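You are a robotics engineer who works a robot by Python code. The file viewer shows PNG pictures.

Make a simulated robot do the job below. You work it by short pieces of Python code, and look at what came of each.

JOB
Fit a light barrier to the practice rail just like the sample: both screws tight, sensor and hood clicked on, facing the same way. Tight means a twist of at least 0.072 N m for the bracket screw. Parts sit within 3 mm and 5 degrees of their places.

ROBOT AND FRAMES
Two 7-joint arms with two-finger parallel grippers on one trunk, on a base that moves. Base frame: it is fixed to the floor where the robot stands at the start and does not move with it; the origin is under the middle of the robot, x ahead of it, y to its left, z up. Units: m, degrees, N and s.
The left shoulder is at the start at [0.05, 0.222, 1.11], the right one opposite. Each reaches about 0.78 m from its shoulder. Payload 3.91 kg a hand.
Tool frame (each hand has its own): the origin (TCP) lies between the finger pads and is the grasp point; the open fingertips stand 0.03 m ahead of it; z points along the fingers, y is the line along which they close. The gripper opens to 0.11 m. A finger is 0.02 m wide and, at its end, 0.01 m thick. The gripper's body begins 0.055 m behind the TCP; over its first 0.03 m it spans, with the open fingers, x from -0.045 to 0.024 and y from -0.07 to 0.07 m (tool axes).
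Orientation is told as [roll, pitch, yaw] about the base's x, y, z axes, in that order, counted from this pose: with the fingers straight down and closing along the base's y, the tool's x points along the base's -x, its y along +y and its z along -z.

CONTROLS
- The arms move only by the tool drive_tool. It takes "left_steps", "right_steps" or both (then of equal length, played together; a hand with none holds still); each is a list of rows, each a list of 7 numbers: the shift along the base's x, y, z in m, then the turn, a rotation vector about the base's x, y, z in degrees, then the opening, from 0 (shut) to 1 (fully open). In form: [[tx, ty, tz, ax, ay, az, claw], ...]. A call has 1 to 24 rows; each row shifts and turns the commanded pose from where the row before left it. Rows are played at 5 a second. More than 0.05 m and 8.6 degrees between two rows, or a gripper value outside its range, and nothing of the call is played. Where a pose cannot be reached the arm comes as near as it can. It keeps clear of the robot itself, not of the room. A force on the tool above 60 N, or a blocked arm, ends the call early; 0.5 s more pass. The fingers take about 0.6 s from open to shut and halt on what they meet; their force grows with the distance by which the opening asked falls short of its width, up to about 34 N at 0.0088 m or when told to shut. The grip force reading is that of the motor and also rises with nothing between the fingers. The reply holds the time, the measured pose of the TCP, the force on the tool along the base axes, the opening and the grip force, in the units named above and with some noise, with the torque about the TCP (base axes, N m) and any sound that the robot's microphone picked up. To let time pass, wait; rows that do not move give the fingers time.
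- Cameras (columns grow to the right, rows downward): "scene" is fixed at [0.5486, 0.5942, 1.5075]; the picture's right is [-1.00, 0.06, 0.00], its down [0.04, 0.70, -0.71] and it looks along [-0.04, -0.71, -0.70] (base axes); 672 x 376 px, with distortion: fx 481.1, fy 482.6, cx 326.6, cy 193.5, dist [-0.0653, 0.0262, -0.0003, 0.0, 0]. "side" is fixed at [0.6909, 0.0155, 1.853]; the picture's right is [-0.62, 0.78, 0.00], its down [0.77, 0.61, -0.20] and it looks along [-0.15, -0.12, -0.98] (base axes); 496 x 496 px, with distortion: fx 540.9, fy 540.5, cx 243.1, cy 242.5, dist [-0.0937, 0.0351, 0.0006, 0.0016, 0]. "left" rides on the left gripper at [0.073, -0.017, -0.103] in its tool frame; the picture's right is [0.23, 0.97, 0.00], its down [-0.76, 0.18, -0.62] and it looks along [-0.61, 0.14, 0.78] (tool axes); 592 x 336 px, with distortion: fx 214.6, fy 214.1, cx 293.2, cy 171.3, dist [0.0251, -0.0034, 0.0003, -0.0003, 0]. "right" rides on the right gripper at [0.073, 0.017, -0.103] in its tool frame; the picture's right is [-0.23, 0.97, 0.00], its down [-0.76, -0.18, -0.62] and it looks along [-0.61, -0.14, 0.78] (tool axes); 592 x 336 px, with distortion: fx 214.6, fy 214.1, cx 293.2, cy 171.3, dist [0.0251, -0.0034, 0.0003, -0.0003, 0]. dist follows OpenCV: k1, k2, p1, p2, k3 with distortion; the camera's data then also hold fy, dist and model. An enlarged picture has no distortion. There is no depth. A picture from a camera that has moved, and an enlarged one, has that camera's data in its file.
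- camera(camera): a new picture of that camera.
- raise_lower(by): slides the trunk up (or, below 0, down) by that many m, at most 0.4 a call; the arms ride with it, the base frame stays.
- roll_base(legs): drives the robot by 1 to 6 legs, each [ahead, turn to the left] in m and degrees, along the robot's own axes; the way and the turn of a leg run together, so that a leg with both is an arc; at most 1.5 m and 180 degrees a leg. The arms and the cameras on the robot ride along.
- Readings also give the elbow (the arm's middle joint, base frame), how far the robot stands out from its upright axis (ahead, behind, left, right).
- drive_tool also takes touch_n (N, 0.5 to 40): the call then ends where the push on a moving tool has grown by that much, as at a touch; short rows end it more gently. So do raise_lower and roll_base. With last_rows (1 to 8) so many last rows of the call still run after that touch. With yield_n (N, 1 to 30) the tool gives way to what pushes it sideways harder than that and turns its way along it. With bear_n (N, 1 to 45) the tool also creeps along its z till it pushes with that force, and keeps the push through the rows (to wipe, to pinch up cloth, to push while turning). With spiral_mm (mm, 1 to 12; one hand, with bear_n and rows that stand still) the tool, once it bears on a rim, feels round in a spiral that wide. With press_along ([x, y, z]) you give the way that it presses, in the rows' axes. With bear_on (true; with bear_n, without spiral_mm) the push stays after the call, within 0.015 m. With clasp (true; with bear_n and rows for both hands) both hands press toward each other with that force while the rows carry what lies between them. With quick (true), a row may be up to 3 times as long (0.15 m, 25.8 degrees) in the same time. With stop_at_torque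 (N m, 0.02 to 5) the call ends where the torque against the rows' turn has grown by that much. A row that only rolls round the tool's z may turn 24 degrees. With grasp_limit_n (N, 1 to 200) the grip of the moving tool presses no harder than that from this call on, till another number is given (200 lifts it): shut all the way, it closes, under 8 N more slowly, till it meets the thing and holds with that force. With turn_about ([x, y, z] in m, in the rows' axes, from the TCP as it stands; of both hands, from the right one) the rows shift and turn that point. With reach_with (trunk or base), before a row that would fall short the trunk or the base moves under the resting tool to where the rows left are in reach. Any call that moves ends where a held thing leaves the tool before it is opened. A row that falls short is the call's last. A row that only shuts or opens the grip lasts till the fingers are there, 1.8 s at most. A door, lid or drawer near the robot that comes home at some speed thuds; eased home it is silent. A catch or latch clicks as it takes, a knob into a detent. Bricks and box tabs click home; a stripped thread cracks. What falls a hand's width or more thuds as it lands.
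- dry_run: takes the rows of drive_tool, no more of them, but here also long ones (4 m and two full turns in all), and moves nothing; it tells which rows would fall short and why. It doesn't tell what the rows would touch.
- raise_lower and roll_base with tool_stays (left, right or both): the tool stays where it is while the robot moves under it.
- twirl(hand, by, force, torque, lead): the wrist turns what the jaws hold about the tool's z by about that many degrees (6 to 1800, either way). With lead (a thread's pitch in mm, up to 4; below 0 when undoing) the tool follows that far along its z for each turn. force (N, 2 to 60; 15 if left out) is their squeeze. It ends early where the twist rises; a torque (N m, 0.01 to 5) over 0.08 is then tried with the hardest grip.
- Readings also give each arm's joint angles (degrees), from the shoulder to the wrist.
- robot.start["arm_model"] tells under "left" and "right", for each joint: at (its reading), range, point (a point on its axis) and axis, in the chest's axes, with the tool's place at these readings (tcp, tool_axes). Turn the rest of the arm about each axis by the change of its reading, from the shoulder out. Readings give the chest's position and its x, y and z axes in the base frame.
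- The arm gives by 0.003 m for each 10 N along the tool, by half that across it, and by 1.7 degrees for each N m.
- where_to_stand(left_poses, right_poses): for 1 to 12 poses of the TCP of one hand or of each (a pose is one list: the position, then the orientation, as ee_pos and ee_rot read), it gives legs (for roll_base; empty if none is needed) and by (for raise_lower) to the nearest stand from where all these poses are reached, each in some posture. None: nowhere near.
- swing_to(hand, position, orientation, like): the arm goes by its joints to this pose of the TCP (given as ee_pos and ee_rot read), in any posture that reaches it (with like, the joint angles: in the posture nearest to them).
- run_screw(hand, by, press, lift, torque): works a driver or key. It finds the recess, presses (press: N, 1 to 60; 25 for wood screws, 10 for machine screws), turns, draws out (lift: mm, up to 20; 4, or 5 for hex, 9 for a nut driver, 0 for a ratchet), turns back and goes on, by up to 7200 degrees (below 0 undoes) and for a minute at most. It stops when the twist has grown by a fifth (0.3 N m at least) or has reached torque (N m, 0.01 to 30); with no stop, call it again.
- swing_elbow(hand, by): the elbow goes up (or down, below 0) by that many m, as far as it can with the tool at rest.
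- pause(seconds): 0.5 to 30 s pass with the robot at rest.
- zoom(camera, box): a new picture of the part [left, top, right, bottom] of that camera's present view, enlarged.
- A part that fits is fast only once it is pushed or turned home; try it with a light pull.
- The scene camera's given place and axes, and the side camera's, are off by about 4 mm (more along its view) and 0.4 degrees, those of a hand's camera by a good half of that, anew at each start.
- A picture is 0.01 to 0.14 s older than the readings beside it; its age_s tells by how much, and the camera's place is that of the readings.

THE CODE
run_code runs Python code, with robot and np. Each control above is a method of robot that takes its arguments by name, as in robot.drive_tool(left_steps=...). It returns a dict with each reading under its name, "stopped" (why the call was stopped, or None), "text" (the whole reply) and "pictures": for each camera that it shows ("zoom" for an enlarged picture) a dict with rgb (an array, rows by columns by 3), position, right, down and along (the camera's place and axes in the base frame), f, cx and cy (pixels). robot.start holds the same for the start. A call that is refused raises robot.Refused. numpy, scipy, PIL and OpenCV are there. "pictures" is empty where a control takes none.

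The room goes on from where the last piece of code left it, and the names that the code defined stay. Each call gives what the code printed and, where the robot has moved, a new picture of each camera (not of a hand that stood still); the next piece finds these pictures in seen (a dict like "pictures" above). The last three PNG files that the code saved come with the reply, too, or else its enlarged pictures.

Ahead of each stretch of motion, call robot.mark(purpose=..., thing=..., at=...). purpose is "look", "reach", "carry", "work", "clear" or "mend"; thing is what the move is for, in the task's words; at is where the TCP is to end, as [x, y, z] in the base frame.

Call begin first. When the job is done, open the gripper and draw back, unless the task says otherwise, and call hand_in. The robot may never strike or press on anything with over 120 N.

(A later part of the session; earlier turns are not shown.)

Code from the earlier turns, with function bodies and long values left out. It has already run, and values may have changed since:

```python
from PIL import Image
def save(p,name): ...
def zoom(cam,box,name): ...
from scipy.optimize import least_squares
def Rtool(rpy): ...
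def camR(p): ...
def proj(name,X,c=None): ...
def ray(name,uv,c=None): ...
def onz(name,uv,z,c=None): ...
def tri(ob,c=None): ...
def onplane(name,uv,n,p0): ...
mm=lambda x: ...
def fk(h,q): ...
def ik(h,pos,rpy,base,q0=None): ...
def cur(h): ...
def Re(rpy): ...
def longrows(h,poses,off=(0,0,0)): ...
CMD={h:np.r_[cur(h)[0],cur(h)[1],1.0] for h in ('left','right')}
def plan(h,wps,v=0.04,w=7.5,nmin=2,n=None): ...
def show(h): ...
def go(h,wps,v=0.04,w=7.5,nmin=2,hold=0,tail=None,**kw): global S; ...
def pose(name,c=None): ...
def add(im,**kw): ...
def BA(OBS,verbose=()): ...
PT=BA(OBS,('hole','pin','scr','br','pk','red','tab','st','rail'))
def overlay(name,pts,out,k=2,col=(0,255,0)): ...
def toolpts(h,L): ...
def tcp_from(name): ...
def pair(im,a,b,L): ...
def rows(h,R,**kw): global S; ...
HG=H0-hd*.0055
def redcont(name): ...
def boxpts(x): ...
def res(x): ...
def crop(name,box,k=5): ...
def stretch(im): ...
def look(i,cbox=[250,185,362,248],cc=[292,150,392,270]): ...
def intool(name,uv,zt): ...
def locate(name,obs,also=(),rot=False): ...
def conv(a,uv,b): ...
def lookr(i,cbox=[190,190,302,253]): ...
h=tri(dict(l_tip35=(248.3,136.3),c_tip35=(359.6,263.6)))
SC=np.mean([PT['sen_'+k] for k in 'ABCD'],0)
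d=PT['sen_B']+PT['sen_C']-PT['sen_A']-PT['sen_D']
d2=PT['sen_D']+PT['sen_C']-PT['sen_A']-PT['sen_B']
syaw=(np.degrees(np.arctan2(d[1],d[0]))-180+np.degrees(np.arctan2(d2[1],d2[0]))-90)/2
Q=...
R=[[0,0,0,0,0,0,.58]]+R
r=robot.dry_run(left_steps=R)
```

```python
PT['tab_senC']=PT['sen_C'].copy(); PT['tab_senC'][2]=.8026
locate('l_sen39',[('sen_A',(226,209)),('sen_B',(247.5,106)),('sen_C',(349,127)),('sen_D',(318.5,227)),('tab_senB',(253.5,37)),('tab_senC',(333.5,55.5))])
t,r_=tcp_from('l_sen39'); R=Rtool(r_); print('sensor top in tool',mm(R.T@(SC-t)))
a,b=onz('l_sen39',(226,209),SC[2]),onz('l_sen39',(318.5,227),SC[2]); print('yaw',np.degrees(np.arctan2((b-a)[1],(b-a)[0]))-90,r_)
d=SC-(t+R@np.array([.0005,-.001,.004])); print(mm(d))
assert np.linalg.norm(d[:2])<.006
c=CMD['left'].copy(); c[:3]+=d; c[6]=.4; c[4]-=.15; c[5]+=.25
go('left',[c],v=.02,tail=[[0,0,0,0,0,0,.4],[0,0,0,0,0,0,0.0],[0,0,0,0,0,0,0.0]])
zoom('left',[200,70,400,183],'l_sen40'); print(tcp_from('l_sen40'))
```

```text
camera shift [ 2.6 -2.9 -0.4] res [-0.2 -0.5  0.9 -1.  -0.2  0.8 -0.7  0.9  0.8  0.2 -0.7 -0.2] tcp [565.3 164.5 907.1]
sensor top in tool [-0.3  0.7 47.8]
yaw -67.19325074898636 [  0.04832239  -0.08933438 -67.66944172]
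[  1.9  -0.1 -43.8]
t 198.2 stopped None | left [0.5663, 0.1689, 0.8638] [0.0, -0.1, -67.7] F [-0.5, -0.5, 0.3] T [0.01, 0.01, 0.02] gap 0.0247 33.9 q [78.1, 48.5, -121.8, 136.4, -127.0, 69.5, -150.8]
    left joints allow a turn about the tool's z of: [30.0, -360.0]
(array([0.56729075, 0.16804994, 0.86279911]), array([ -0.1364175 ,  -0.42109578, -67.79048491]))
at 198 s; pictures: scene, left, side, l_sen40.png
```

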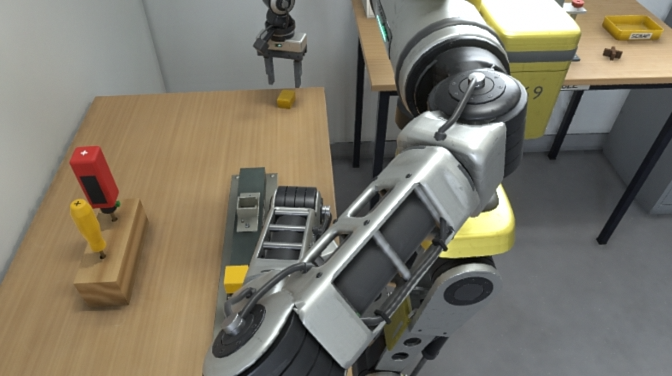

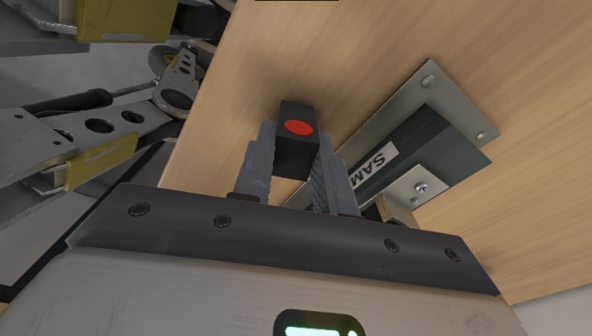

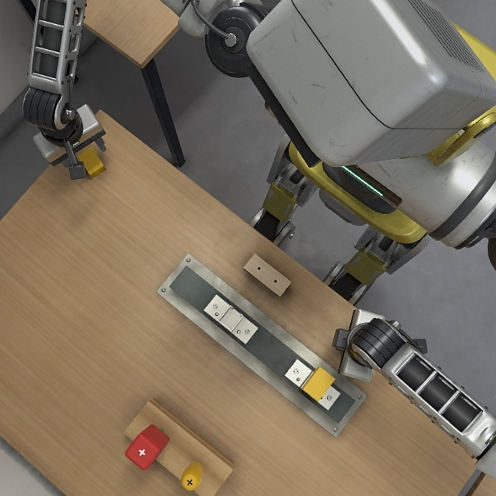

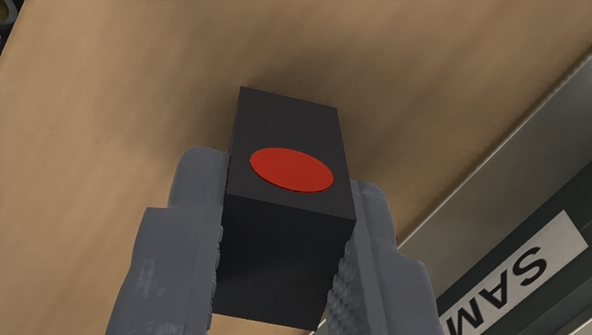

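```python
CMD['left']=np.array([.5665,.168,.8633,0,-.12,-67.72,0])
R,Q=plan('left',[[.569,.158,.895,0,-.1,-65,0],[.61,.06,.955,0,0,-33,0],[.662,-.033,.937,0.1,0,-.15,0]],v=.025,w=7)
r=robot.dry_run(left_steps=R); print(len(R),r['text'])
if r['text'].startswith('every row'):
    robot.mark(purpose='carry',thing='sensor',at=[.662,-.033,.905])
    S=robot.drive_tool(left_steps=R); CMD['left']=Q[-1].copy(); show('left')
    zoom('left',[200,70,400,183],'l_sen41'); print(tcp_from('l_sen41'))
    zoom('scene',[190,174,302,237],'c_sen41')
    Image.fromarray(np.hstack([stretch(crop('l_sen41',[200,30,380,200],4)),stretch(crop('c_sen41',[260,90,440,260],4))])).save('big.png')
```

```text
12 every row is in reach
t 201.1 stopped None | left [0.6629, -0.0341, 0.9381] [0.0, -0.2, -0.1] F [-0.6, 0.7, 0.6] T [0.02, 0.01, -0.01] gap 0.0247 34.3 q [80.7, 9.4, -98.2, 103.9, -101.6, 82.9, -84.3]
    left joints allow a turn about the tool's z of: [80.0, -270.0]
(array([ 0.66183391, -0.03426042,  0.93772075]), array([-0.08470613, -0.42612881, -0.23922257]))
at 201 s; pictures: scene, left, side, l_sen41.png, c_sen41.png, big.png
```

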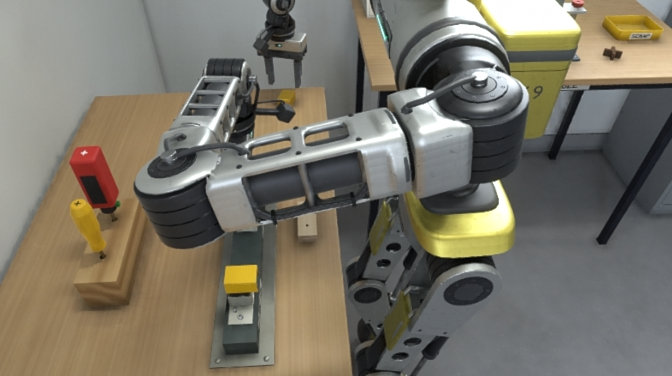

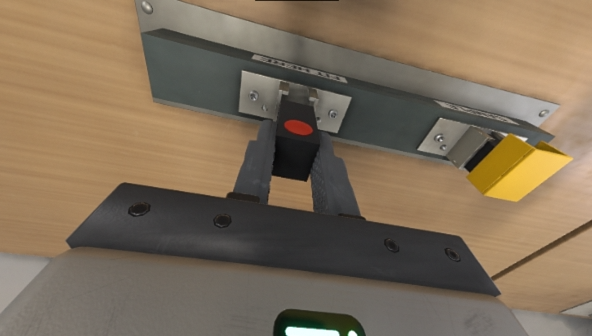

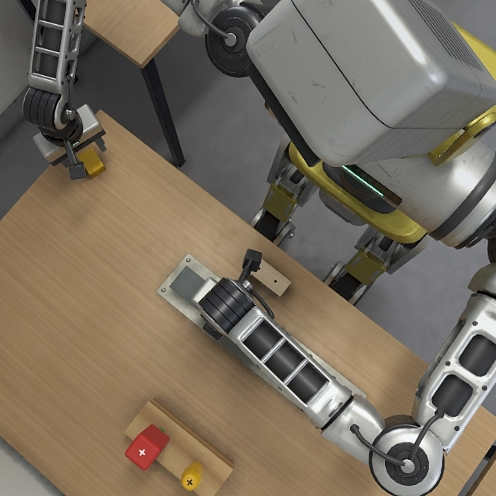

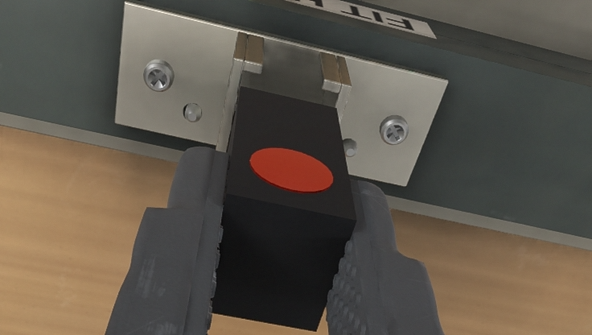

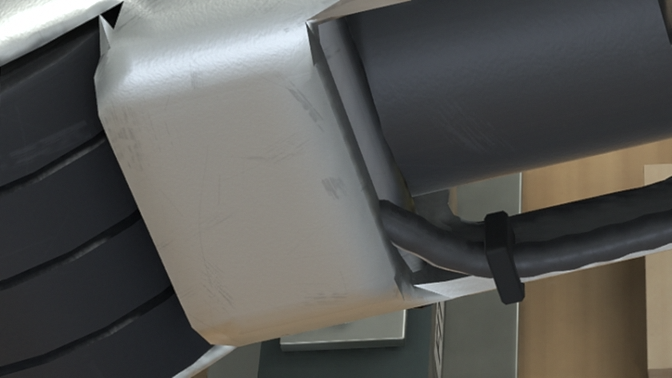

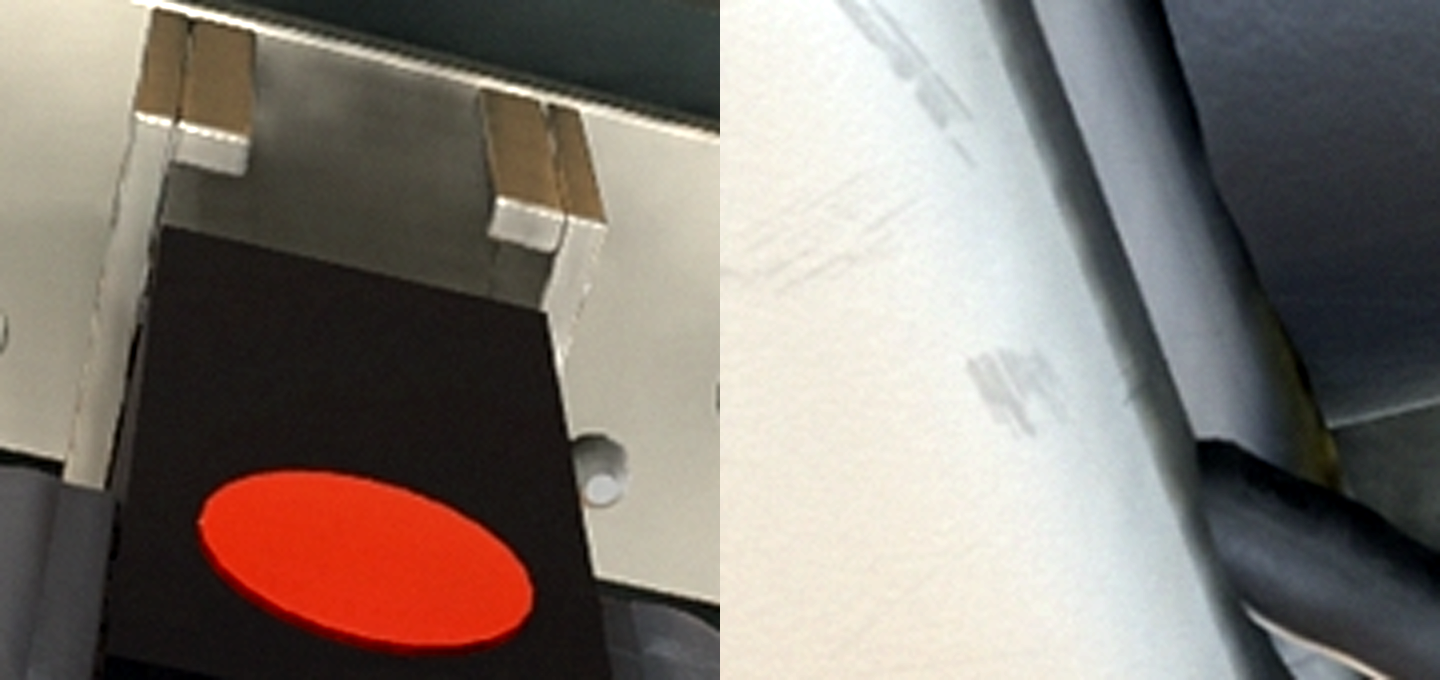

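```python
def pnp(name,X,U,x0,w=(0,0,0,0,0,0)):
    X=np.array(X,float);U=np.array(U,float); x0=np.array(x0,float)
    f=lambda x:np.r_[(proj(name,(X@Re(x[3:]).as_matrix().T+x[:3])/1000)-U).ravel(),(x-x0)*np.array(w)]
    s=least_squares(f,x0); print(np.round(s.x,2),'res',np.round(s.fun[:-6],1)); return s.x
# bracket frame: origin at plate top centre
BR=dict(nR=(-18.6,-49.6,0),fR=(18.6,-49.6,0),nL=(-18.6,49.6,0),fL=(18.6,49.6,0),sR=(-.3,-37.5,4),sL=(-.3,38.3,4),pR=(9,-25.5,4.4),pL=(9.2,26.3,4.4),oR=(-18.2,-16.3,24.6),oL=(-18.2,16.3,24.6),iR=(-15.4,-13.4,24.6),iL=(-15.4,13.4,24.6))
U=dict(nR=(124.5,2.5),fR=(114.5,123),nL=(448,81),fL=(406,187),sR=(156.5,77),sL=(395,131.5),pR=(192.3,116),pL=(350,151.3),oR=(233.3,58),oL=(351.5,85.5),iR=(242.7,69.3),iL=(338.5,93))
b=pnp('l_sen41',[BR[k] for k in U],list(U.values()),[663.6,-34.4,844.7,0,0,-.15],w=(0,0,0,3,3,0))
SEN=[(-14.95,-12.9,0),(-14.95,12.9,0),(-14.95,-12.9,56.7),(-14.95,12.9,56.7),(14.95,-12.9,56.7),(14.95,12.9,56.7)]
SU=[(240,86),(336.5,108),(225,193),(356,220),(210.5,313),(316.5,331)]
s_=pnp('l_sen41',SEN,SU,[663,-34,877,0,0,0],w=(0,0,0,1,1,0))
print('need',np.round(b-s_,2))
for k in ('iR','iL'): print(k,mm(onz('l_sen41',U[k],(b[2]+24.6)/1000)))
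for uv in SU[:2]: print(mm(onz('l_sen41',uv,s_[2]/1000)))
```

```text
[662.35 -35.65 844.66   0.04  -0.27  -0.22] res [-0.1 -1.1  0.2 -0.7  0.1 -0.6 -0.2 -1.5  0.6  1.1  0.   1.  -0.4  0.2  0.2  0.7  0.2 -0.5  0.1  0.  -0.5  1.1 -0.1  0. ]
[663.66 -35.39 875.59   0.1    0.14   1.3 ] res [ 0.9  1.5 -0.2 -1.   1.6  2.2 -0.1 -1.1 -4.8 -0.9  2.5 -0.8]
need [ -1.31  -0.26 -30.93  -0.06  -0.41  -1.53]
iR [646.4 -48.9 869.3]
iL [646.9 -22.2 869.3]
[648.7 -48.9 875.6]
[648.7 -22.7 875.6]
at 201 s; pictures: none, as the robot has not moved
```

```python
rows('left',[[-.0013,.0002,-.003,0,0,0,0],[0,0,-.002,0,0,0,0]]+[[0,0,-.0015,0,0,0,0]]*3+[[0,0,-.003,0,0,0,0]]*6+[[0,0,-.0015,0,0,0,0]]*4,touch_n=5)
zoom('left',[200,70,400,183],'l_sen42'); print(tcp_from('l_sen42'))
def gam(im,g=.5): return (255*(im/255.)**g).astype(np.uint8)
Image.fromarray(gam(crop('l_sen42',[170,30,420,335],3))).save('big.png')
```

```text
t 202.8 stopped stopped in row 6 (left hand): the force on the tool changed by as much as was asked; the commanded pose now lies on the row's line, as far along as the tool got | left [0.6601, -0.0343, 0.931] [0.0, -0.5, 0.0] F [1.8, -0.6, 2.1] T [0.02, -0.12, 0.0] gap 0.0247 33.7 q [79.9, 9.1, -99.0, 103.7, -102.7, 82.3, -83.9]
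    left joints allow a turn about the tool's z of: [90.0, -270.0]
    stopped in row 6 (left hand): the force on the tool changed by as much as was asked; the commanded pose now lies on the row's line, as far along as the tool got
(array([ 0.66105023, -0.03366553,  0.93033068]), array([-0.00912609, -0.64893369,  0.03931089]))
at 203 s; pictures: scene, left, side, l_sen42.png, big.png
```

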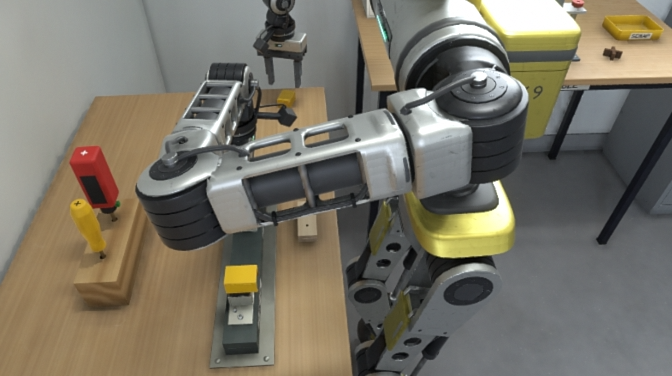

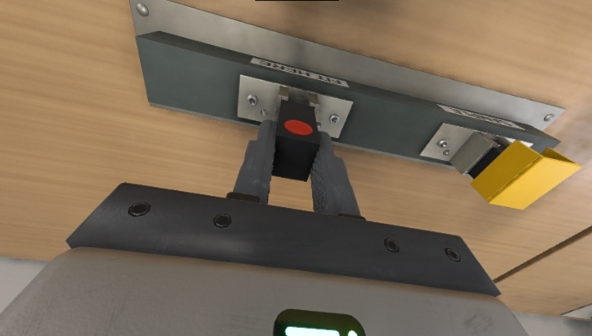

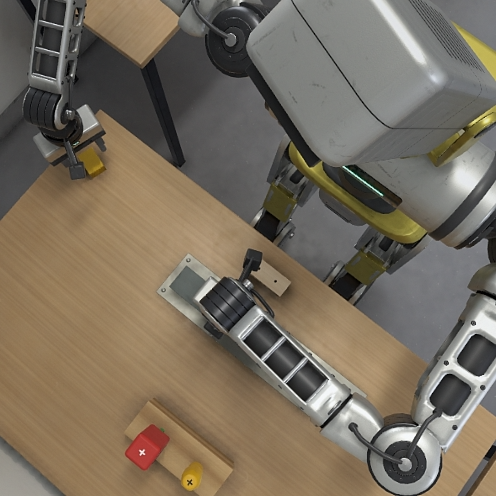

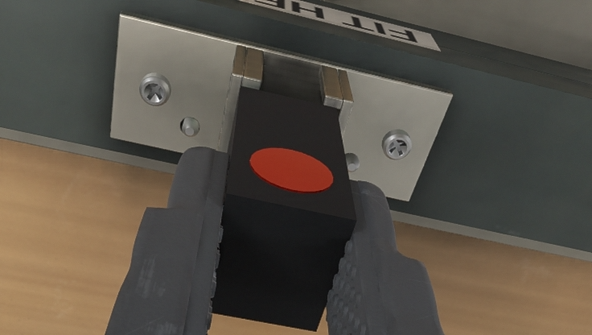

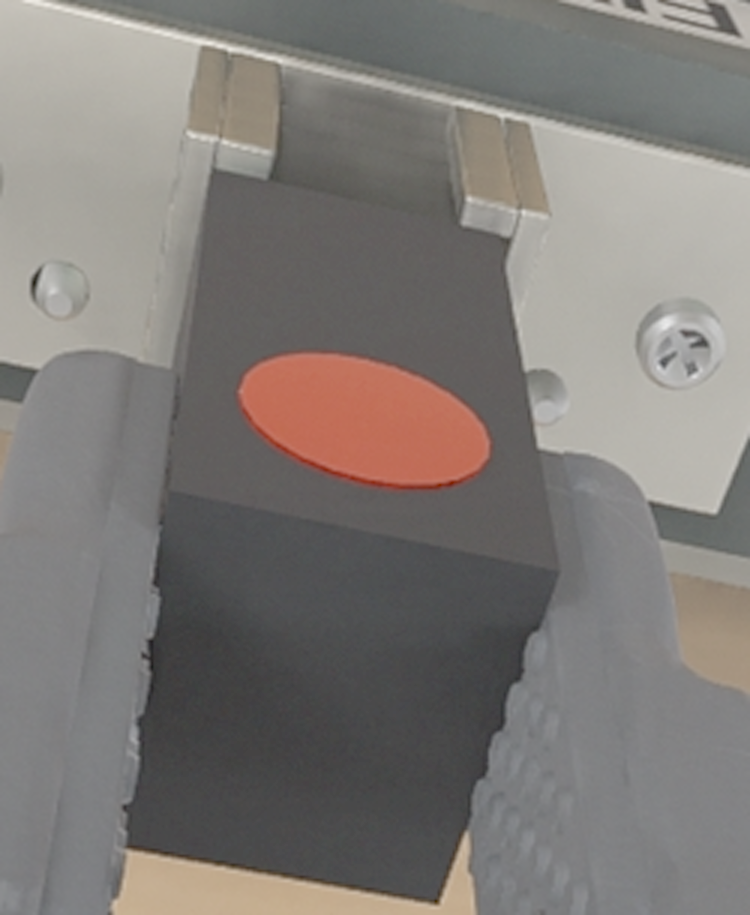

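```python
rows('left',[[.0007,.0004,0,0,0,0,0],[0,0,-.001,0,0,0,0],[0,0,-.0015,0,0,0,0],[0,0,-.002,0,0,0,0]]+[[0,0,-.003,0,0,0,0]]*5+[[0,0,-.0015,0,0,0,0]]*4,touch_n=6)
zoom('left',[200,70,400,183],'l_sen43'); print(tcp_from('l_sen43'))
Image.fromarray(gam(crop('l_sen43',[170,30,420,335],3))).save('big.png')
```

```text
t 204.4 stopped stopped in row 6 (left hand): the force on the tool changed by as much as was asked; the commanded pose now lies on the row's line, as far along as the tool got | left [0.6603, -0.0345, 0.9309] [0.1, -0.2, -0.1] F [0.8, -0.1, 0.8] T [0.0, 0.0, 0.0] gap 0.0247 34.3 q [79.9, 9.1, -99.0, 103.5, -102.5, 82.3, -84.1]
    left joints allow a turn about the tool's z of: [90.0, -270.0]
    stopped in row 6 (left hand): the force on the tool changed by as much as was asked; the commanded pose now lies on the row's line, as far along as the tool got
(array([ 0.66121682, -0.03497413,  0.9304224 ]), array([-0.11527524, -0.43438171, -0.1295493 ]))
at 204 s; pictures: scene, side, l_sen43.png, big.png
```

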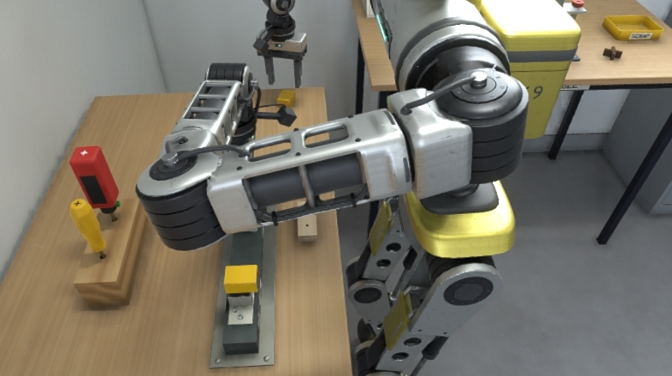

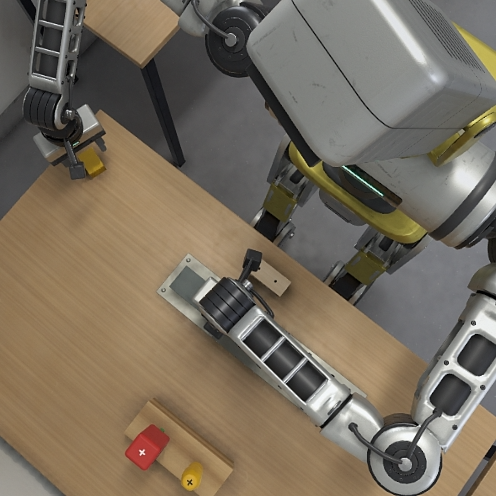

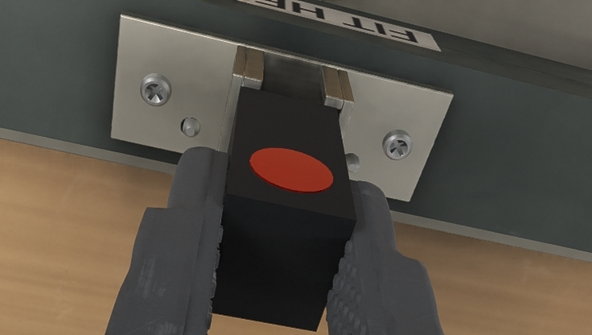

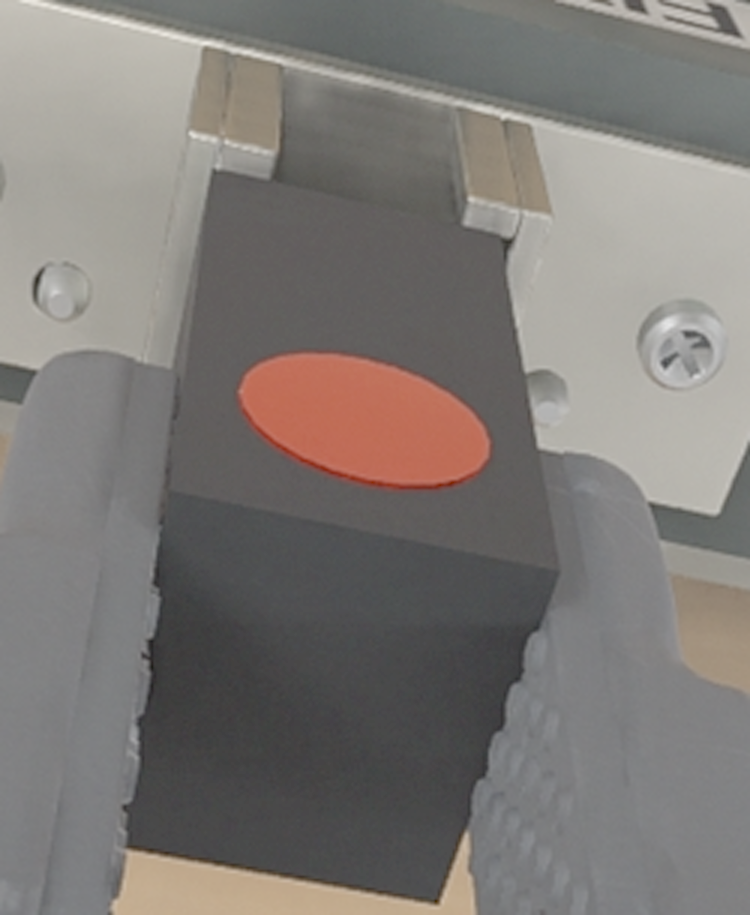

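```python
robot.mark(purpose='work',thing='sensor',at=[.6615,-.0335,.906])
rows('left',[[.0002,.0006,0,0,0,0,0],[.0001,.0005,0,0,0,0,0]]+[[0,0,0,0,0,0,0]]*5,bear_n=3)
zoom('left',[200,70,400,183],'l_sen44'); print(tcp_from('l_sen44'),S.get('left_mean force'))
Image.fromarray(gam(crop('l_sen44',[170,30,420,335],3))).save('big.png')
```

```text
t 206.0 stopped None | left [0.6621, -0.033, 0.9268] [0.1, -0.4, -0.1] F [3.2, -0.3, 1.1] T [0.0, -0.12, -0.04] gap 0.0247 33.9 q [79.6, 9.3, -99.4, 103.6, -103.1, 82.0, -84.0]
    left joints allow a turn about the tool's z of: [90.0, -270.0]
(array([ 0.66210179, -0.0327847 ,  0.92687177]), array([-0.10024429, -0.70140584, -0.15771921])) [2.29, -0.26, 0.41]
at 206 s; pictures: scene, left, side, l_sen44.png, big.png
```

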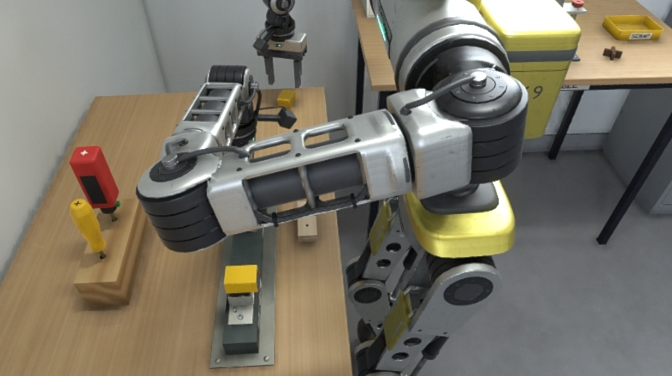

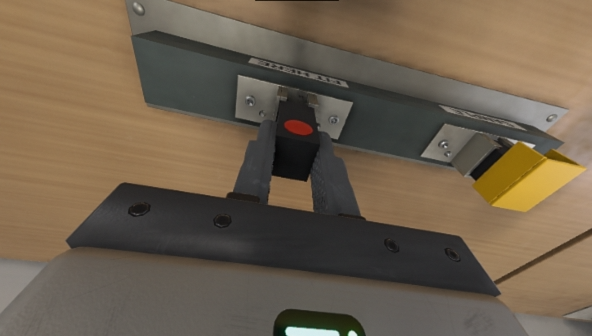

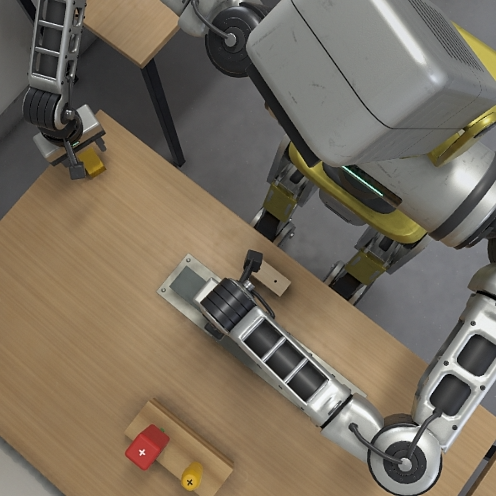

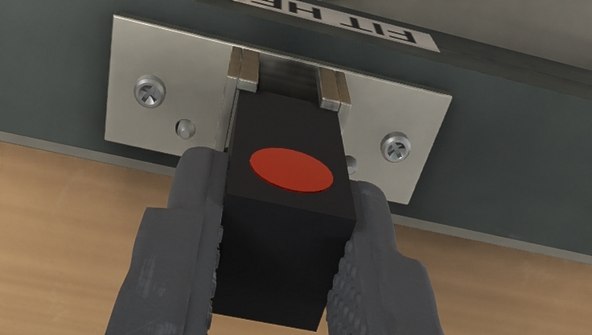

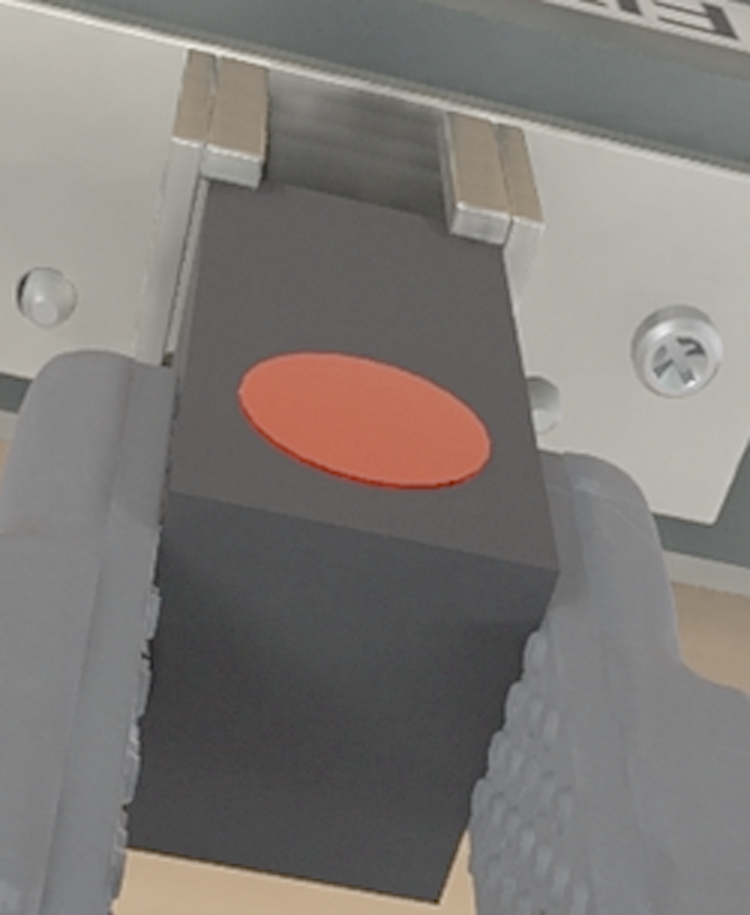

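```python
rows('left',[[.0009,-.0002,0,0,0,0,0]]+[[0,0,0,0,0,0,0]]*11,bear_n=16)
zoom('left',[200,70,400,183],'l_sen45'); print(tcp_from('l_sen45'),S.get('left_mean force'))
Image.fromarray(gam(crop('l_sen45',[170,30,420,335],3))).save('big.png')
```

```text
t 208.6 stopped None | left [0.6625, -0.0339, 0.9082] [-0.2, -0.2, -0.1] F [-0.7, 0.3, 16.6] T [0.09, 0.07, 0.04] gap 0.0247 33.8 q [77.7, 8.9, -101.0, 101.7, -104.9, 80.1, -84.9]
    left joints allow a turn about the tool's z of: [90.0, -280.0]
    heard: snap
(array([ 0.66148473, -0.03319742,  0.90709553]), array([-0.10340292, -0.41079892, -0.16428974])) [-0.07, 0.68, 11.31]
at 209 s; pictures: scene, left, side, l_sen45.png, big.png
```

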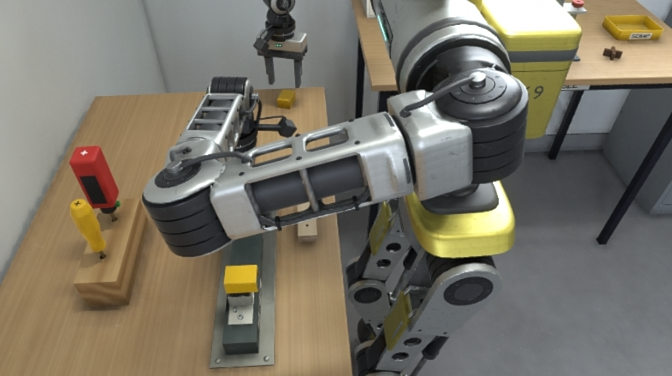

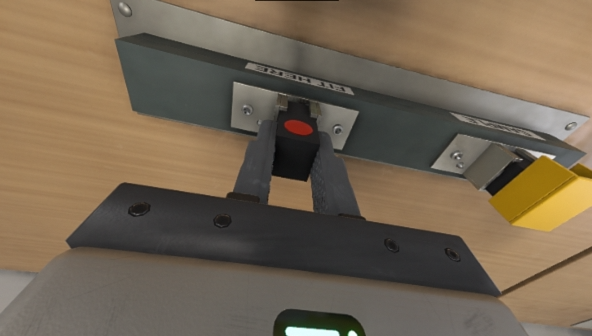

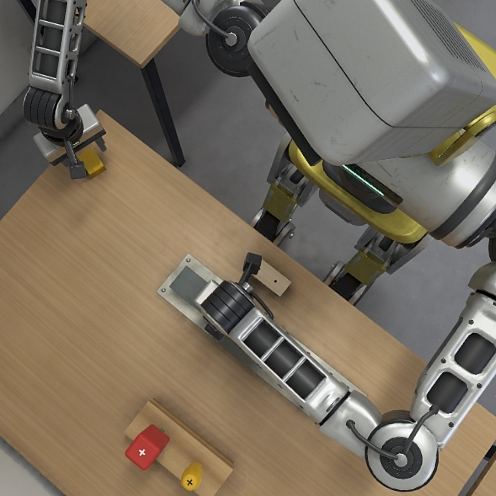

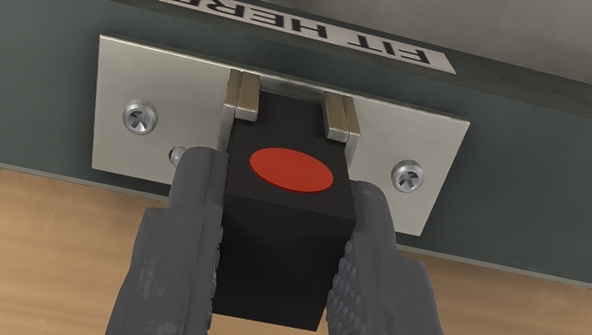

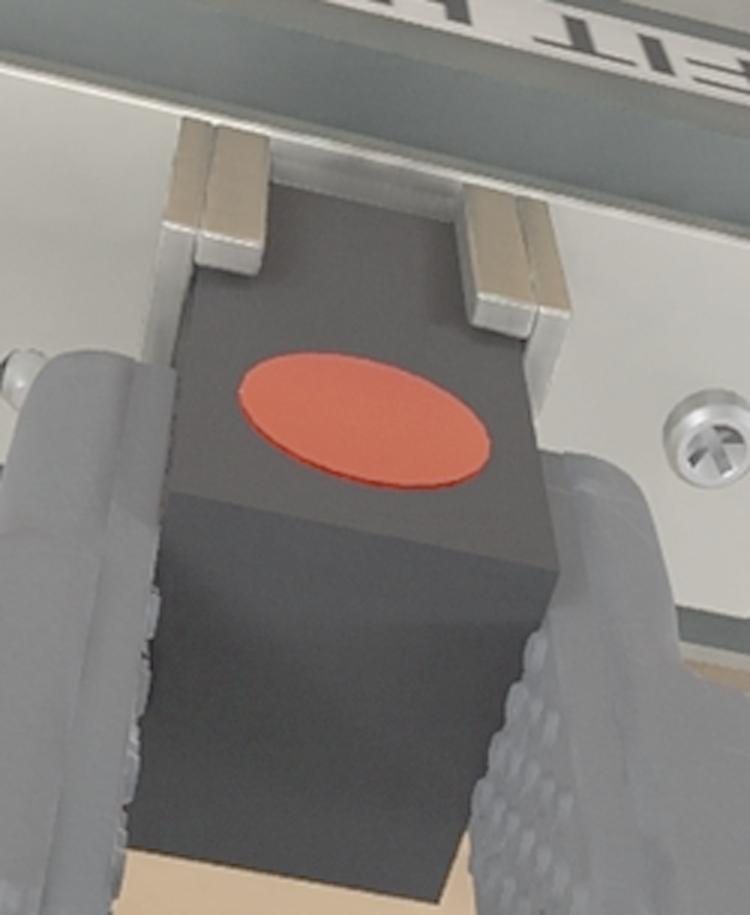

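```python
rows('left',[[0,0,.0007,0,0,0,0],[0,0,.0007,0,0,0,0]]+[[0,0,0,0,0,0,0]]*3)
print(S.get('left_mean force'))
zoom('left',[200,70,400,183],'l_sen46'); print(tcp_from('l_sen46'))
```

```text
t 209.7 stopped None | left [0.6625, -0.0339, 0.9082] [-0.2, -0.2, -0.1] F [-0.3, 0.7, 11.9] T [0.01, 0.03, 0.04] gap 0.0247 34.4 q [77.7, 8.9, -101.0, 101.8, -104.9, 80.1, -84.9]
    left joints allow a turn about the tool's z of: [90.0, -280.0]
[-0.65, 0.21, 11.21]
(array([ 0.66156216, -0.03312309,  0.90707513]), array([-0.11669749, -0.39797471, -0.16571248]))
at 210 s; pictures: scene, side, l_sen46.png
```

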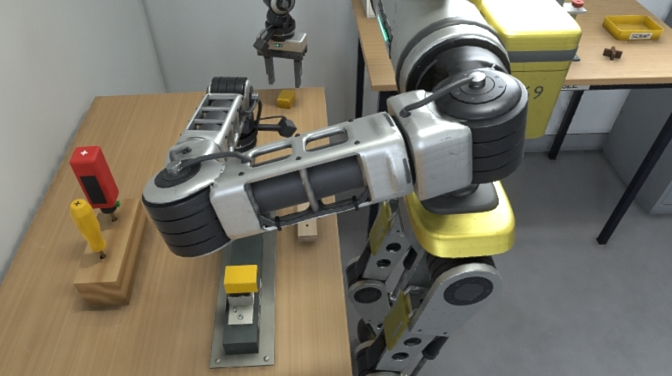

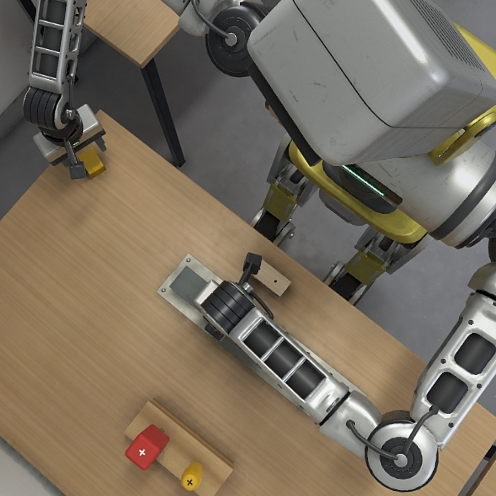

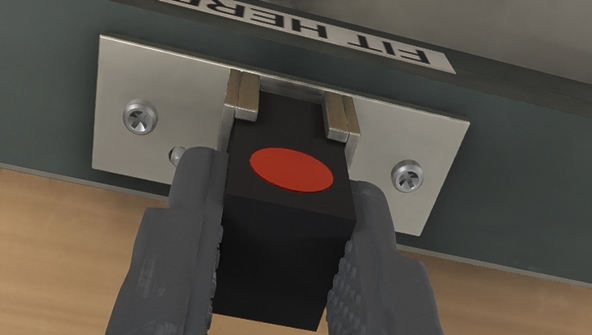

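```python
rows('left',[[0,0,.0022,0,0,0,0],[0,0,.002,0,0,0,0]]+[[0,0,0,0,0,0,0]]*3)
print(S.get('left_mean force'))
zoom('left',[200,70,400,183],'l_sen47'); print(tcp_from('l_sen47'))
zoom('right',[200,60,400,173],'r_hood47'); print(tcp_from('r_hood47'))
print({n:np.round(proj('r_hood47',PT[n]),1).tolist() for n in PT if n.startswith(('hood','tab_hood'))})
```

```text
t 210.8 stopped None | left [0.6625, -0.034, 0.9082] [-0.2, -0.2, -0.1] F [-0.7, 0.7, 5.2] T [-0.02, 0.02, 0.02] gap 0.0247 33.8 q [77.7, 8.9, -101.1, 101.8, -104.9, 80.1, -84.8]
    left joints allow a turn about the tool's z of: [90.0, -280.0]
[-0.06, 0.87, 4.62]
(array([ 0.661532  , -0.03320307,  0.90707291]), array([-0.05736807, -0.38269151, -0.15541157]))
(array([ 0.59515186, -0.45002737,  0.88840405]), array([  -0.32290801,    0.0733713 , -107.4729793 ]))
{'hood_nR': [243.5, 264.0], 'hood_fR': [348.5, 244.5], 'hood_fL': [319.0, 86.1], 'hood_nL': [195.9, 114.6], 'tab_hoodn': [205.5, 84.0], 'tab_hoodf': [317.1, 57.1]}
at 211 s; pictures: scene, side, l_sen47.png, r_hood47.png
```

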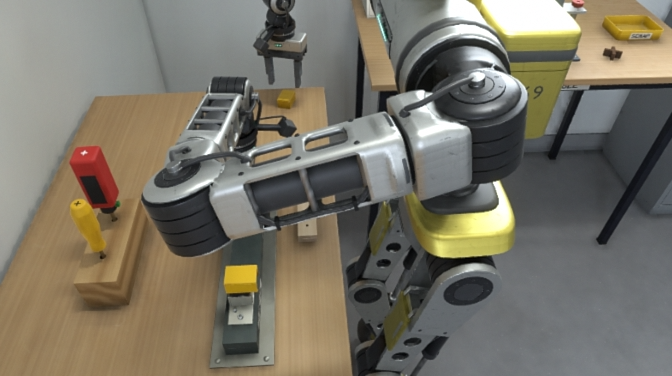

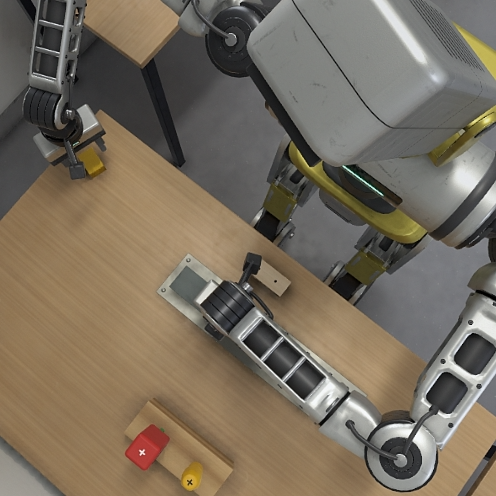

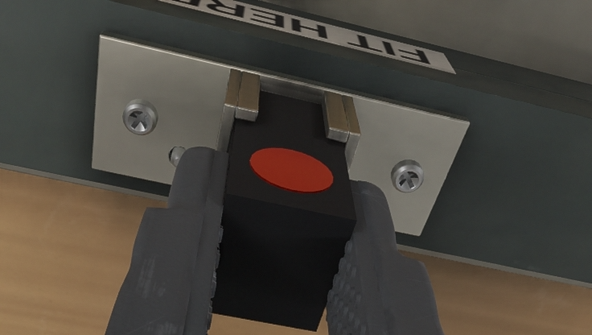

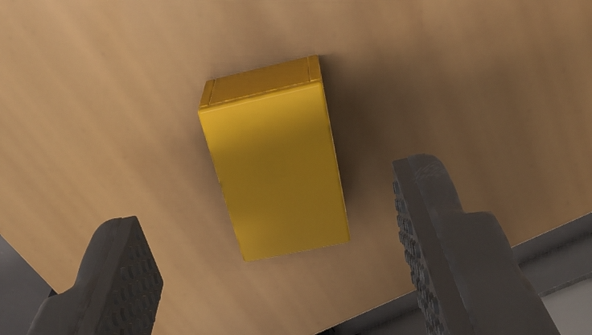

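```python
rows('left',[[0,0,.0014,0,0,0,0],[0,0,.0013,0,0,0,0]]+[[0,0,0,0,0,0,0]]*3)
print(S.get('left_mean force'))
zoom('left',[200,70,400,183],'l_sen48'); print(tcp_from('l_sen48'))
locate('r_hood47',[('hood_nL',(197,111)),('hood_fL',(322.5,81.5)),('hood_fR',(350,241.5)),('hood_nR',(244.5,262)),('tab_hoodn',(206.5,81.5)),('tab_hoodf',(318.5,54.5))])
t,r_=tcp_from('r_hood47'); R=Rtool(r_); print('grip point in tool',mm(R.T@(HG-t)))
a,b_=onz('r_hood47',(197,111),.826),onz('r_hood47',(244.5,262),.826); a2,b2=onz('r_hood47',(322.5,81.5),.826),onz('r_hood47',(350,241.5),.826); v=b_-a+b2-a2; print(np.degrees(np.arctan2(v[1],v[0])),r_)
Sh=np.mean([PT['Sh_'+k] for k in ('nR','fR','fL','nL')],0); Sp=np.mean([PT['Spl_'+k] for k in ('nR','fR','fL','nL')],0); print('sample hood - plate',mm(Sh-Sp),mm(Sh),mm(Sp))
```

```text
t 211.9 stopped None | left [0.6626, -0.0339, 0.9082] [-0.3, -0.2, -0.1] F [0.5, -3.6, -4.9] T [-0.1, -0.09, -0.04] gap 0.0247 34.1 q [77.8, 9.1, -101.1, 102.0, -104.9, 80.0, -84.7]
    left joints allow a turn about the tool's z of: [90.0, -280.0]
[0.5, -3.6, -5.36]
(array([ 0.6616059 , -0.03306393,  0.90712808]), array([-0.14774746, -0.36845696, -0.15417347]))
camera shift [-0.9 -0.6 -0.3] res [ 0.2  0.2 -1.5  0.9  0.3  0.6  0.4 -0.2  0.3 -0.7  0.4 -0.8] tcp [ 594.2 -450.7  888.1]
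grip point in tool [ 1.7  0.1 62.2]
-107.66701101823462 [  -0.32290801    0.0733713  -107.4729793 ]
sample hood - plate [-5.7 -0.  61. ] [658.3 155.4 905.9] [664.  155.4 845. ]
at 212 s; pictures: scene, side, l_sen48.png
```

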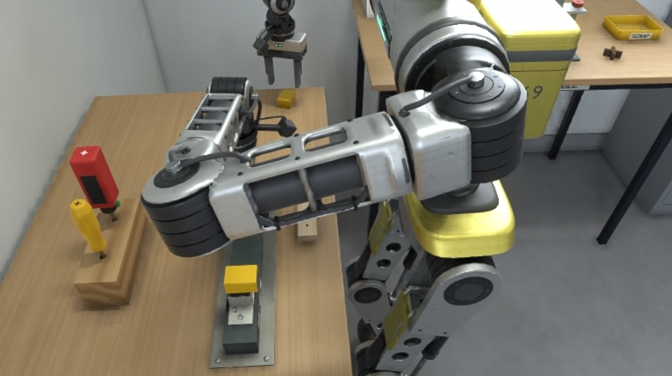

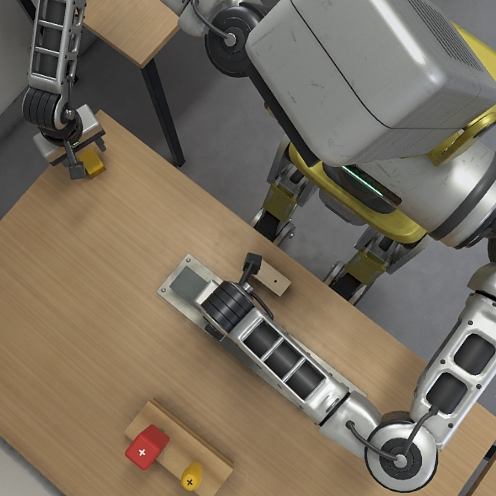

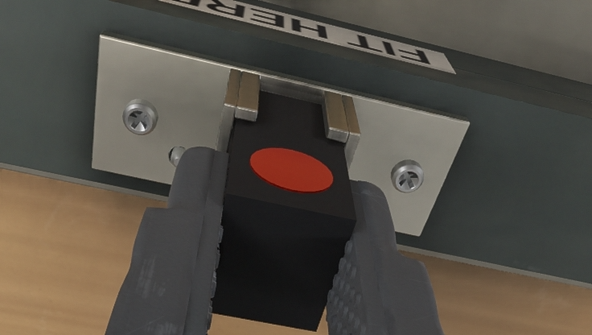

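```python
dh=HG-(t+R@np.array([.0012,-.001,.009])); print(mm(dh))
CMD['left']=np.array([.662,-.0328,.9092,0,-.2,-.1,.42])
RL,Q=plan('left',[[.666,-.032,.955,0,0,0,.45],[.76,.015,1.095,0,0,0,.5],[.85,.06,1.16,0,0,0,.5]],v=.04)
robot.mark(purpose='clear',thing='sensor',at=[.85,.06,1.16])
S=robot.drive_tool(left_steps=[[0,0,0,0,0,0,.42]]+RL); CMD['left']=Q[-1].copy(); show('left')
zoom('side',[188,276,272,360],'s_br49'); zoom('scene',[190,174,302,237],'c_br49')
if not S['stopped']:
    c=CMD['right'].copy(); c[:3]+=dh; c[3]+=.3; c[4]-=.1; c[6]=.47
    robot.mark(purpose='reach',thing='hood',at=[float(x) for x in c[:3]])
    go('right',[c],v=.02,tail=[[0,0,0,0,0,0,.47],[0,0,0,0,0,0,0.0],[0,0,0,0,0,0,0.0]])
    zoom('right',[190,80,410,205],'r_hood50'); print(tcp_from('r_hood50'))
```

```text
[  0.9   0.3 -53.2]
t 215.2 stopped None | left [0.8485, 0.0608, 1.159] [0.3, 0.0, -0.1] F [-0.7, -0.3, 0.1] T [-0.03, 0.0, 0.01] gap 0.0547 0.0 q [101.4, 13.1, -82.8, 65.2, -83.9, 103.8, -126.8]
    left joints allow a turn about the tool's z of: [40.0, -300.0]
t 217.0 stopped None | right [0.5961, -0.4481, 0.837] [-0.1, 0.2, -107.5] F [0.5, 0.2, 0.3] T [-0.03, -0.04, -0.01] gap 0.0328 33.9 q [47.6, 91.9, -89.4, 110.0, -105.2, 50.7, -48.8]
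    right joints allow a turn about the tool's z of: [220.0, -120.0]
(array([ 0.59767037, -0.44889025,  0.83588888]), array([   0.0454464 ,    0.23430559, -107.56228963]))
at 217 s; pictures: scene, right, left, side, s_br49.png, c_br49.png, r_hood50.png
```

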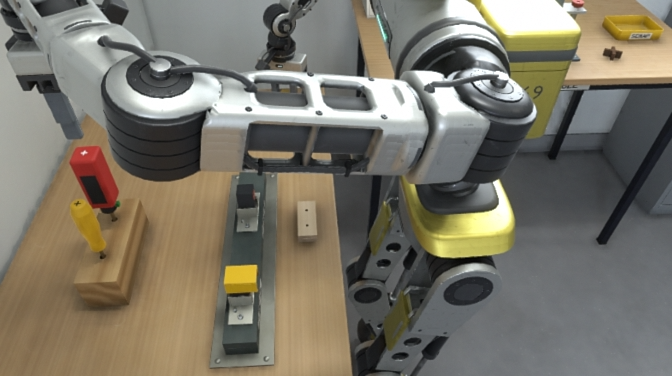

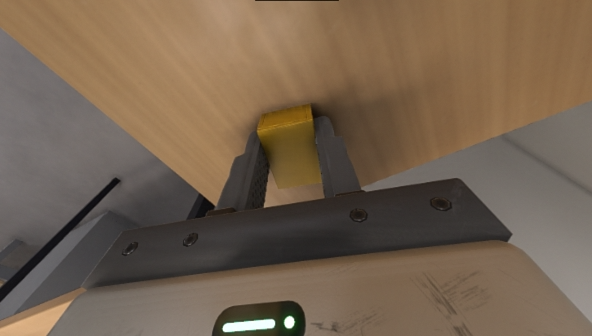

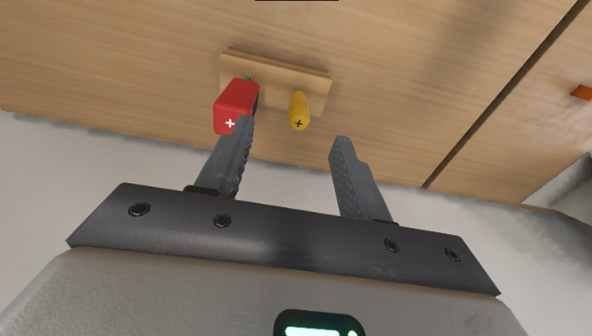

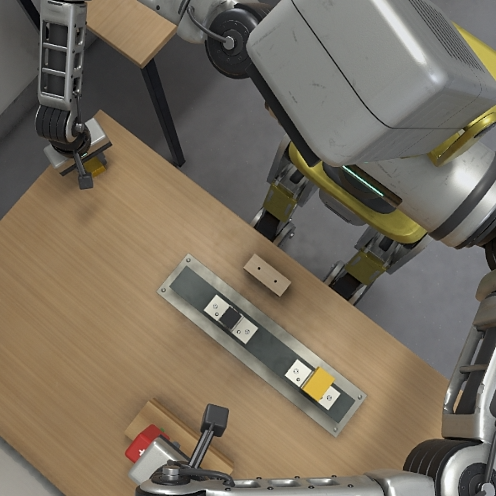

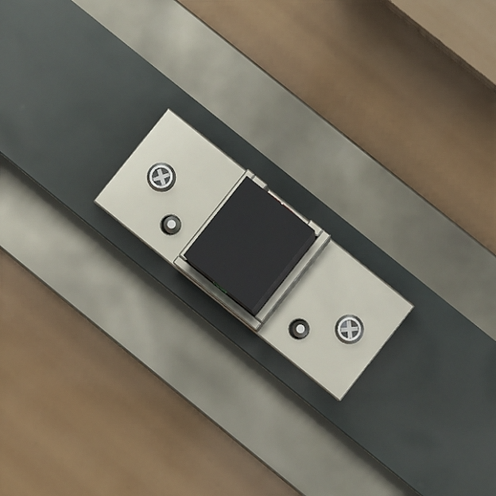

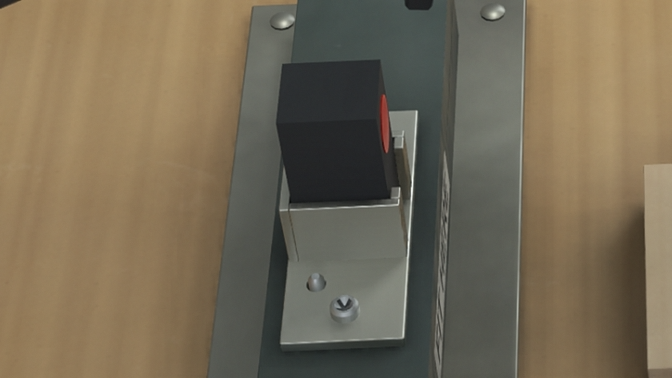

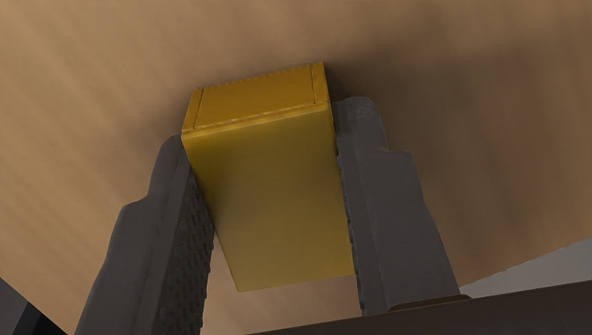

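```python
for k,a,b_ in (('nR',(243.5,177.5),(380.5,60)),('nL',(315,232),(377,120)),('fL',(252,314),(276,123.5)),('fR',(181,259),(281.5,63.5))):
    PT['top_'+k]=tri(dict(s_br49=a,c_br49=b_)); print(k,mm(PT['top_'+k]))
ST=np.mean([PT['top_'+k] for k in ('nR','nL','fL','fR')],0); print(mm(ST))
CMD['right']=np.array([.5965,-.4483,.8362,0,.15,-107.5,0])
R1=[[0,0,.004,0,0,0,0],[0,0,.01,0,0,0,0]]; CMD['right'][2]+=.014
R2,Q=plan('right',[[.60,-.435,.885,0,.15,-111,0],[.635,-.26,.955,0,.1,-143,0],[.659,-.08,.962,0,0,-175,0],[ST[0]-.0012,ST[1]+.0005,.943,0,0,-180.15,0]],v=.035,w=7)
r=robot.dry_run(right_steps=R1+R2); print(len(R2),r['text'])
if r['text'].startswith('every row'):
    robot.mark(purpose='carry',thing='hood',at=[float(ST[0]),float(ST[1]),.915])
    S=robot.drive_tool(right_steps=R1+R2); CMD['right']=Q[-1].copy(); show('right')
    zoom('right',[205,65,385,167],'r_hood51'); print(tcp_from('r_hood51'))
    zoom('scene',[190,160,302,223],'c_hood51')
    Image.fromarray(gam(crop('r_hood51',[150,50,410,250],5),.6)).save('big.png')
    print({n:np.round(proj('r_hood51',PT[n]),1).tolist() for n in PT if n.startswith(('top','pin'))})
```

```text
nR [649.2 -47.6 902.4]
nL [648.7 -20.8 903. ]
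fL [678.9 -20.5 903.8]
fR [679.3 -47.  903.3]
[664.  -34.  903.1]
15 every row is in reach
t 220.9 stopped None | right [0.6622, -0.0329, 0.9433] [-0.1, 0.1, 179.7] F [0.4, 0.6, -0.4] T [0.0, -0.04, 0.0] gap 0.0328 34.0 q [62.4, 22.7, -79.2, 114.6, -113.5, 99.7, 87.9]
    right joints allow a turn about the tool's z of: [90.0, -260.0]
(array([ 0.66160337, -0.03440754,  0.94296816]), array([ -0.10767274,  -0.10662632, 179.68751275]))
{'pinR': [373.2, 62.6], 'pinL': [191.0, 104.9], 'top_nR': [356.7, 245.6], 'top_nL': [247.2, 270.6], 'top_fL': [207.4, 155.9], 'top_fR': [328.9, 125.2]}
at 221 s; pictures: scene, right, side, r_hood51.png, c_hood51.png, big.png
```

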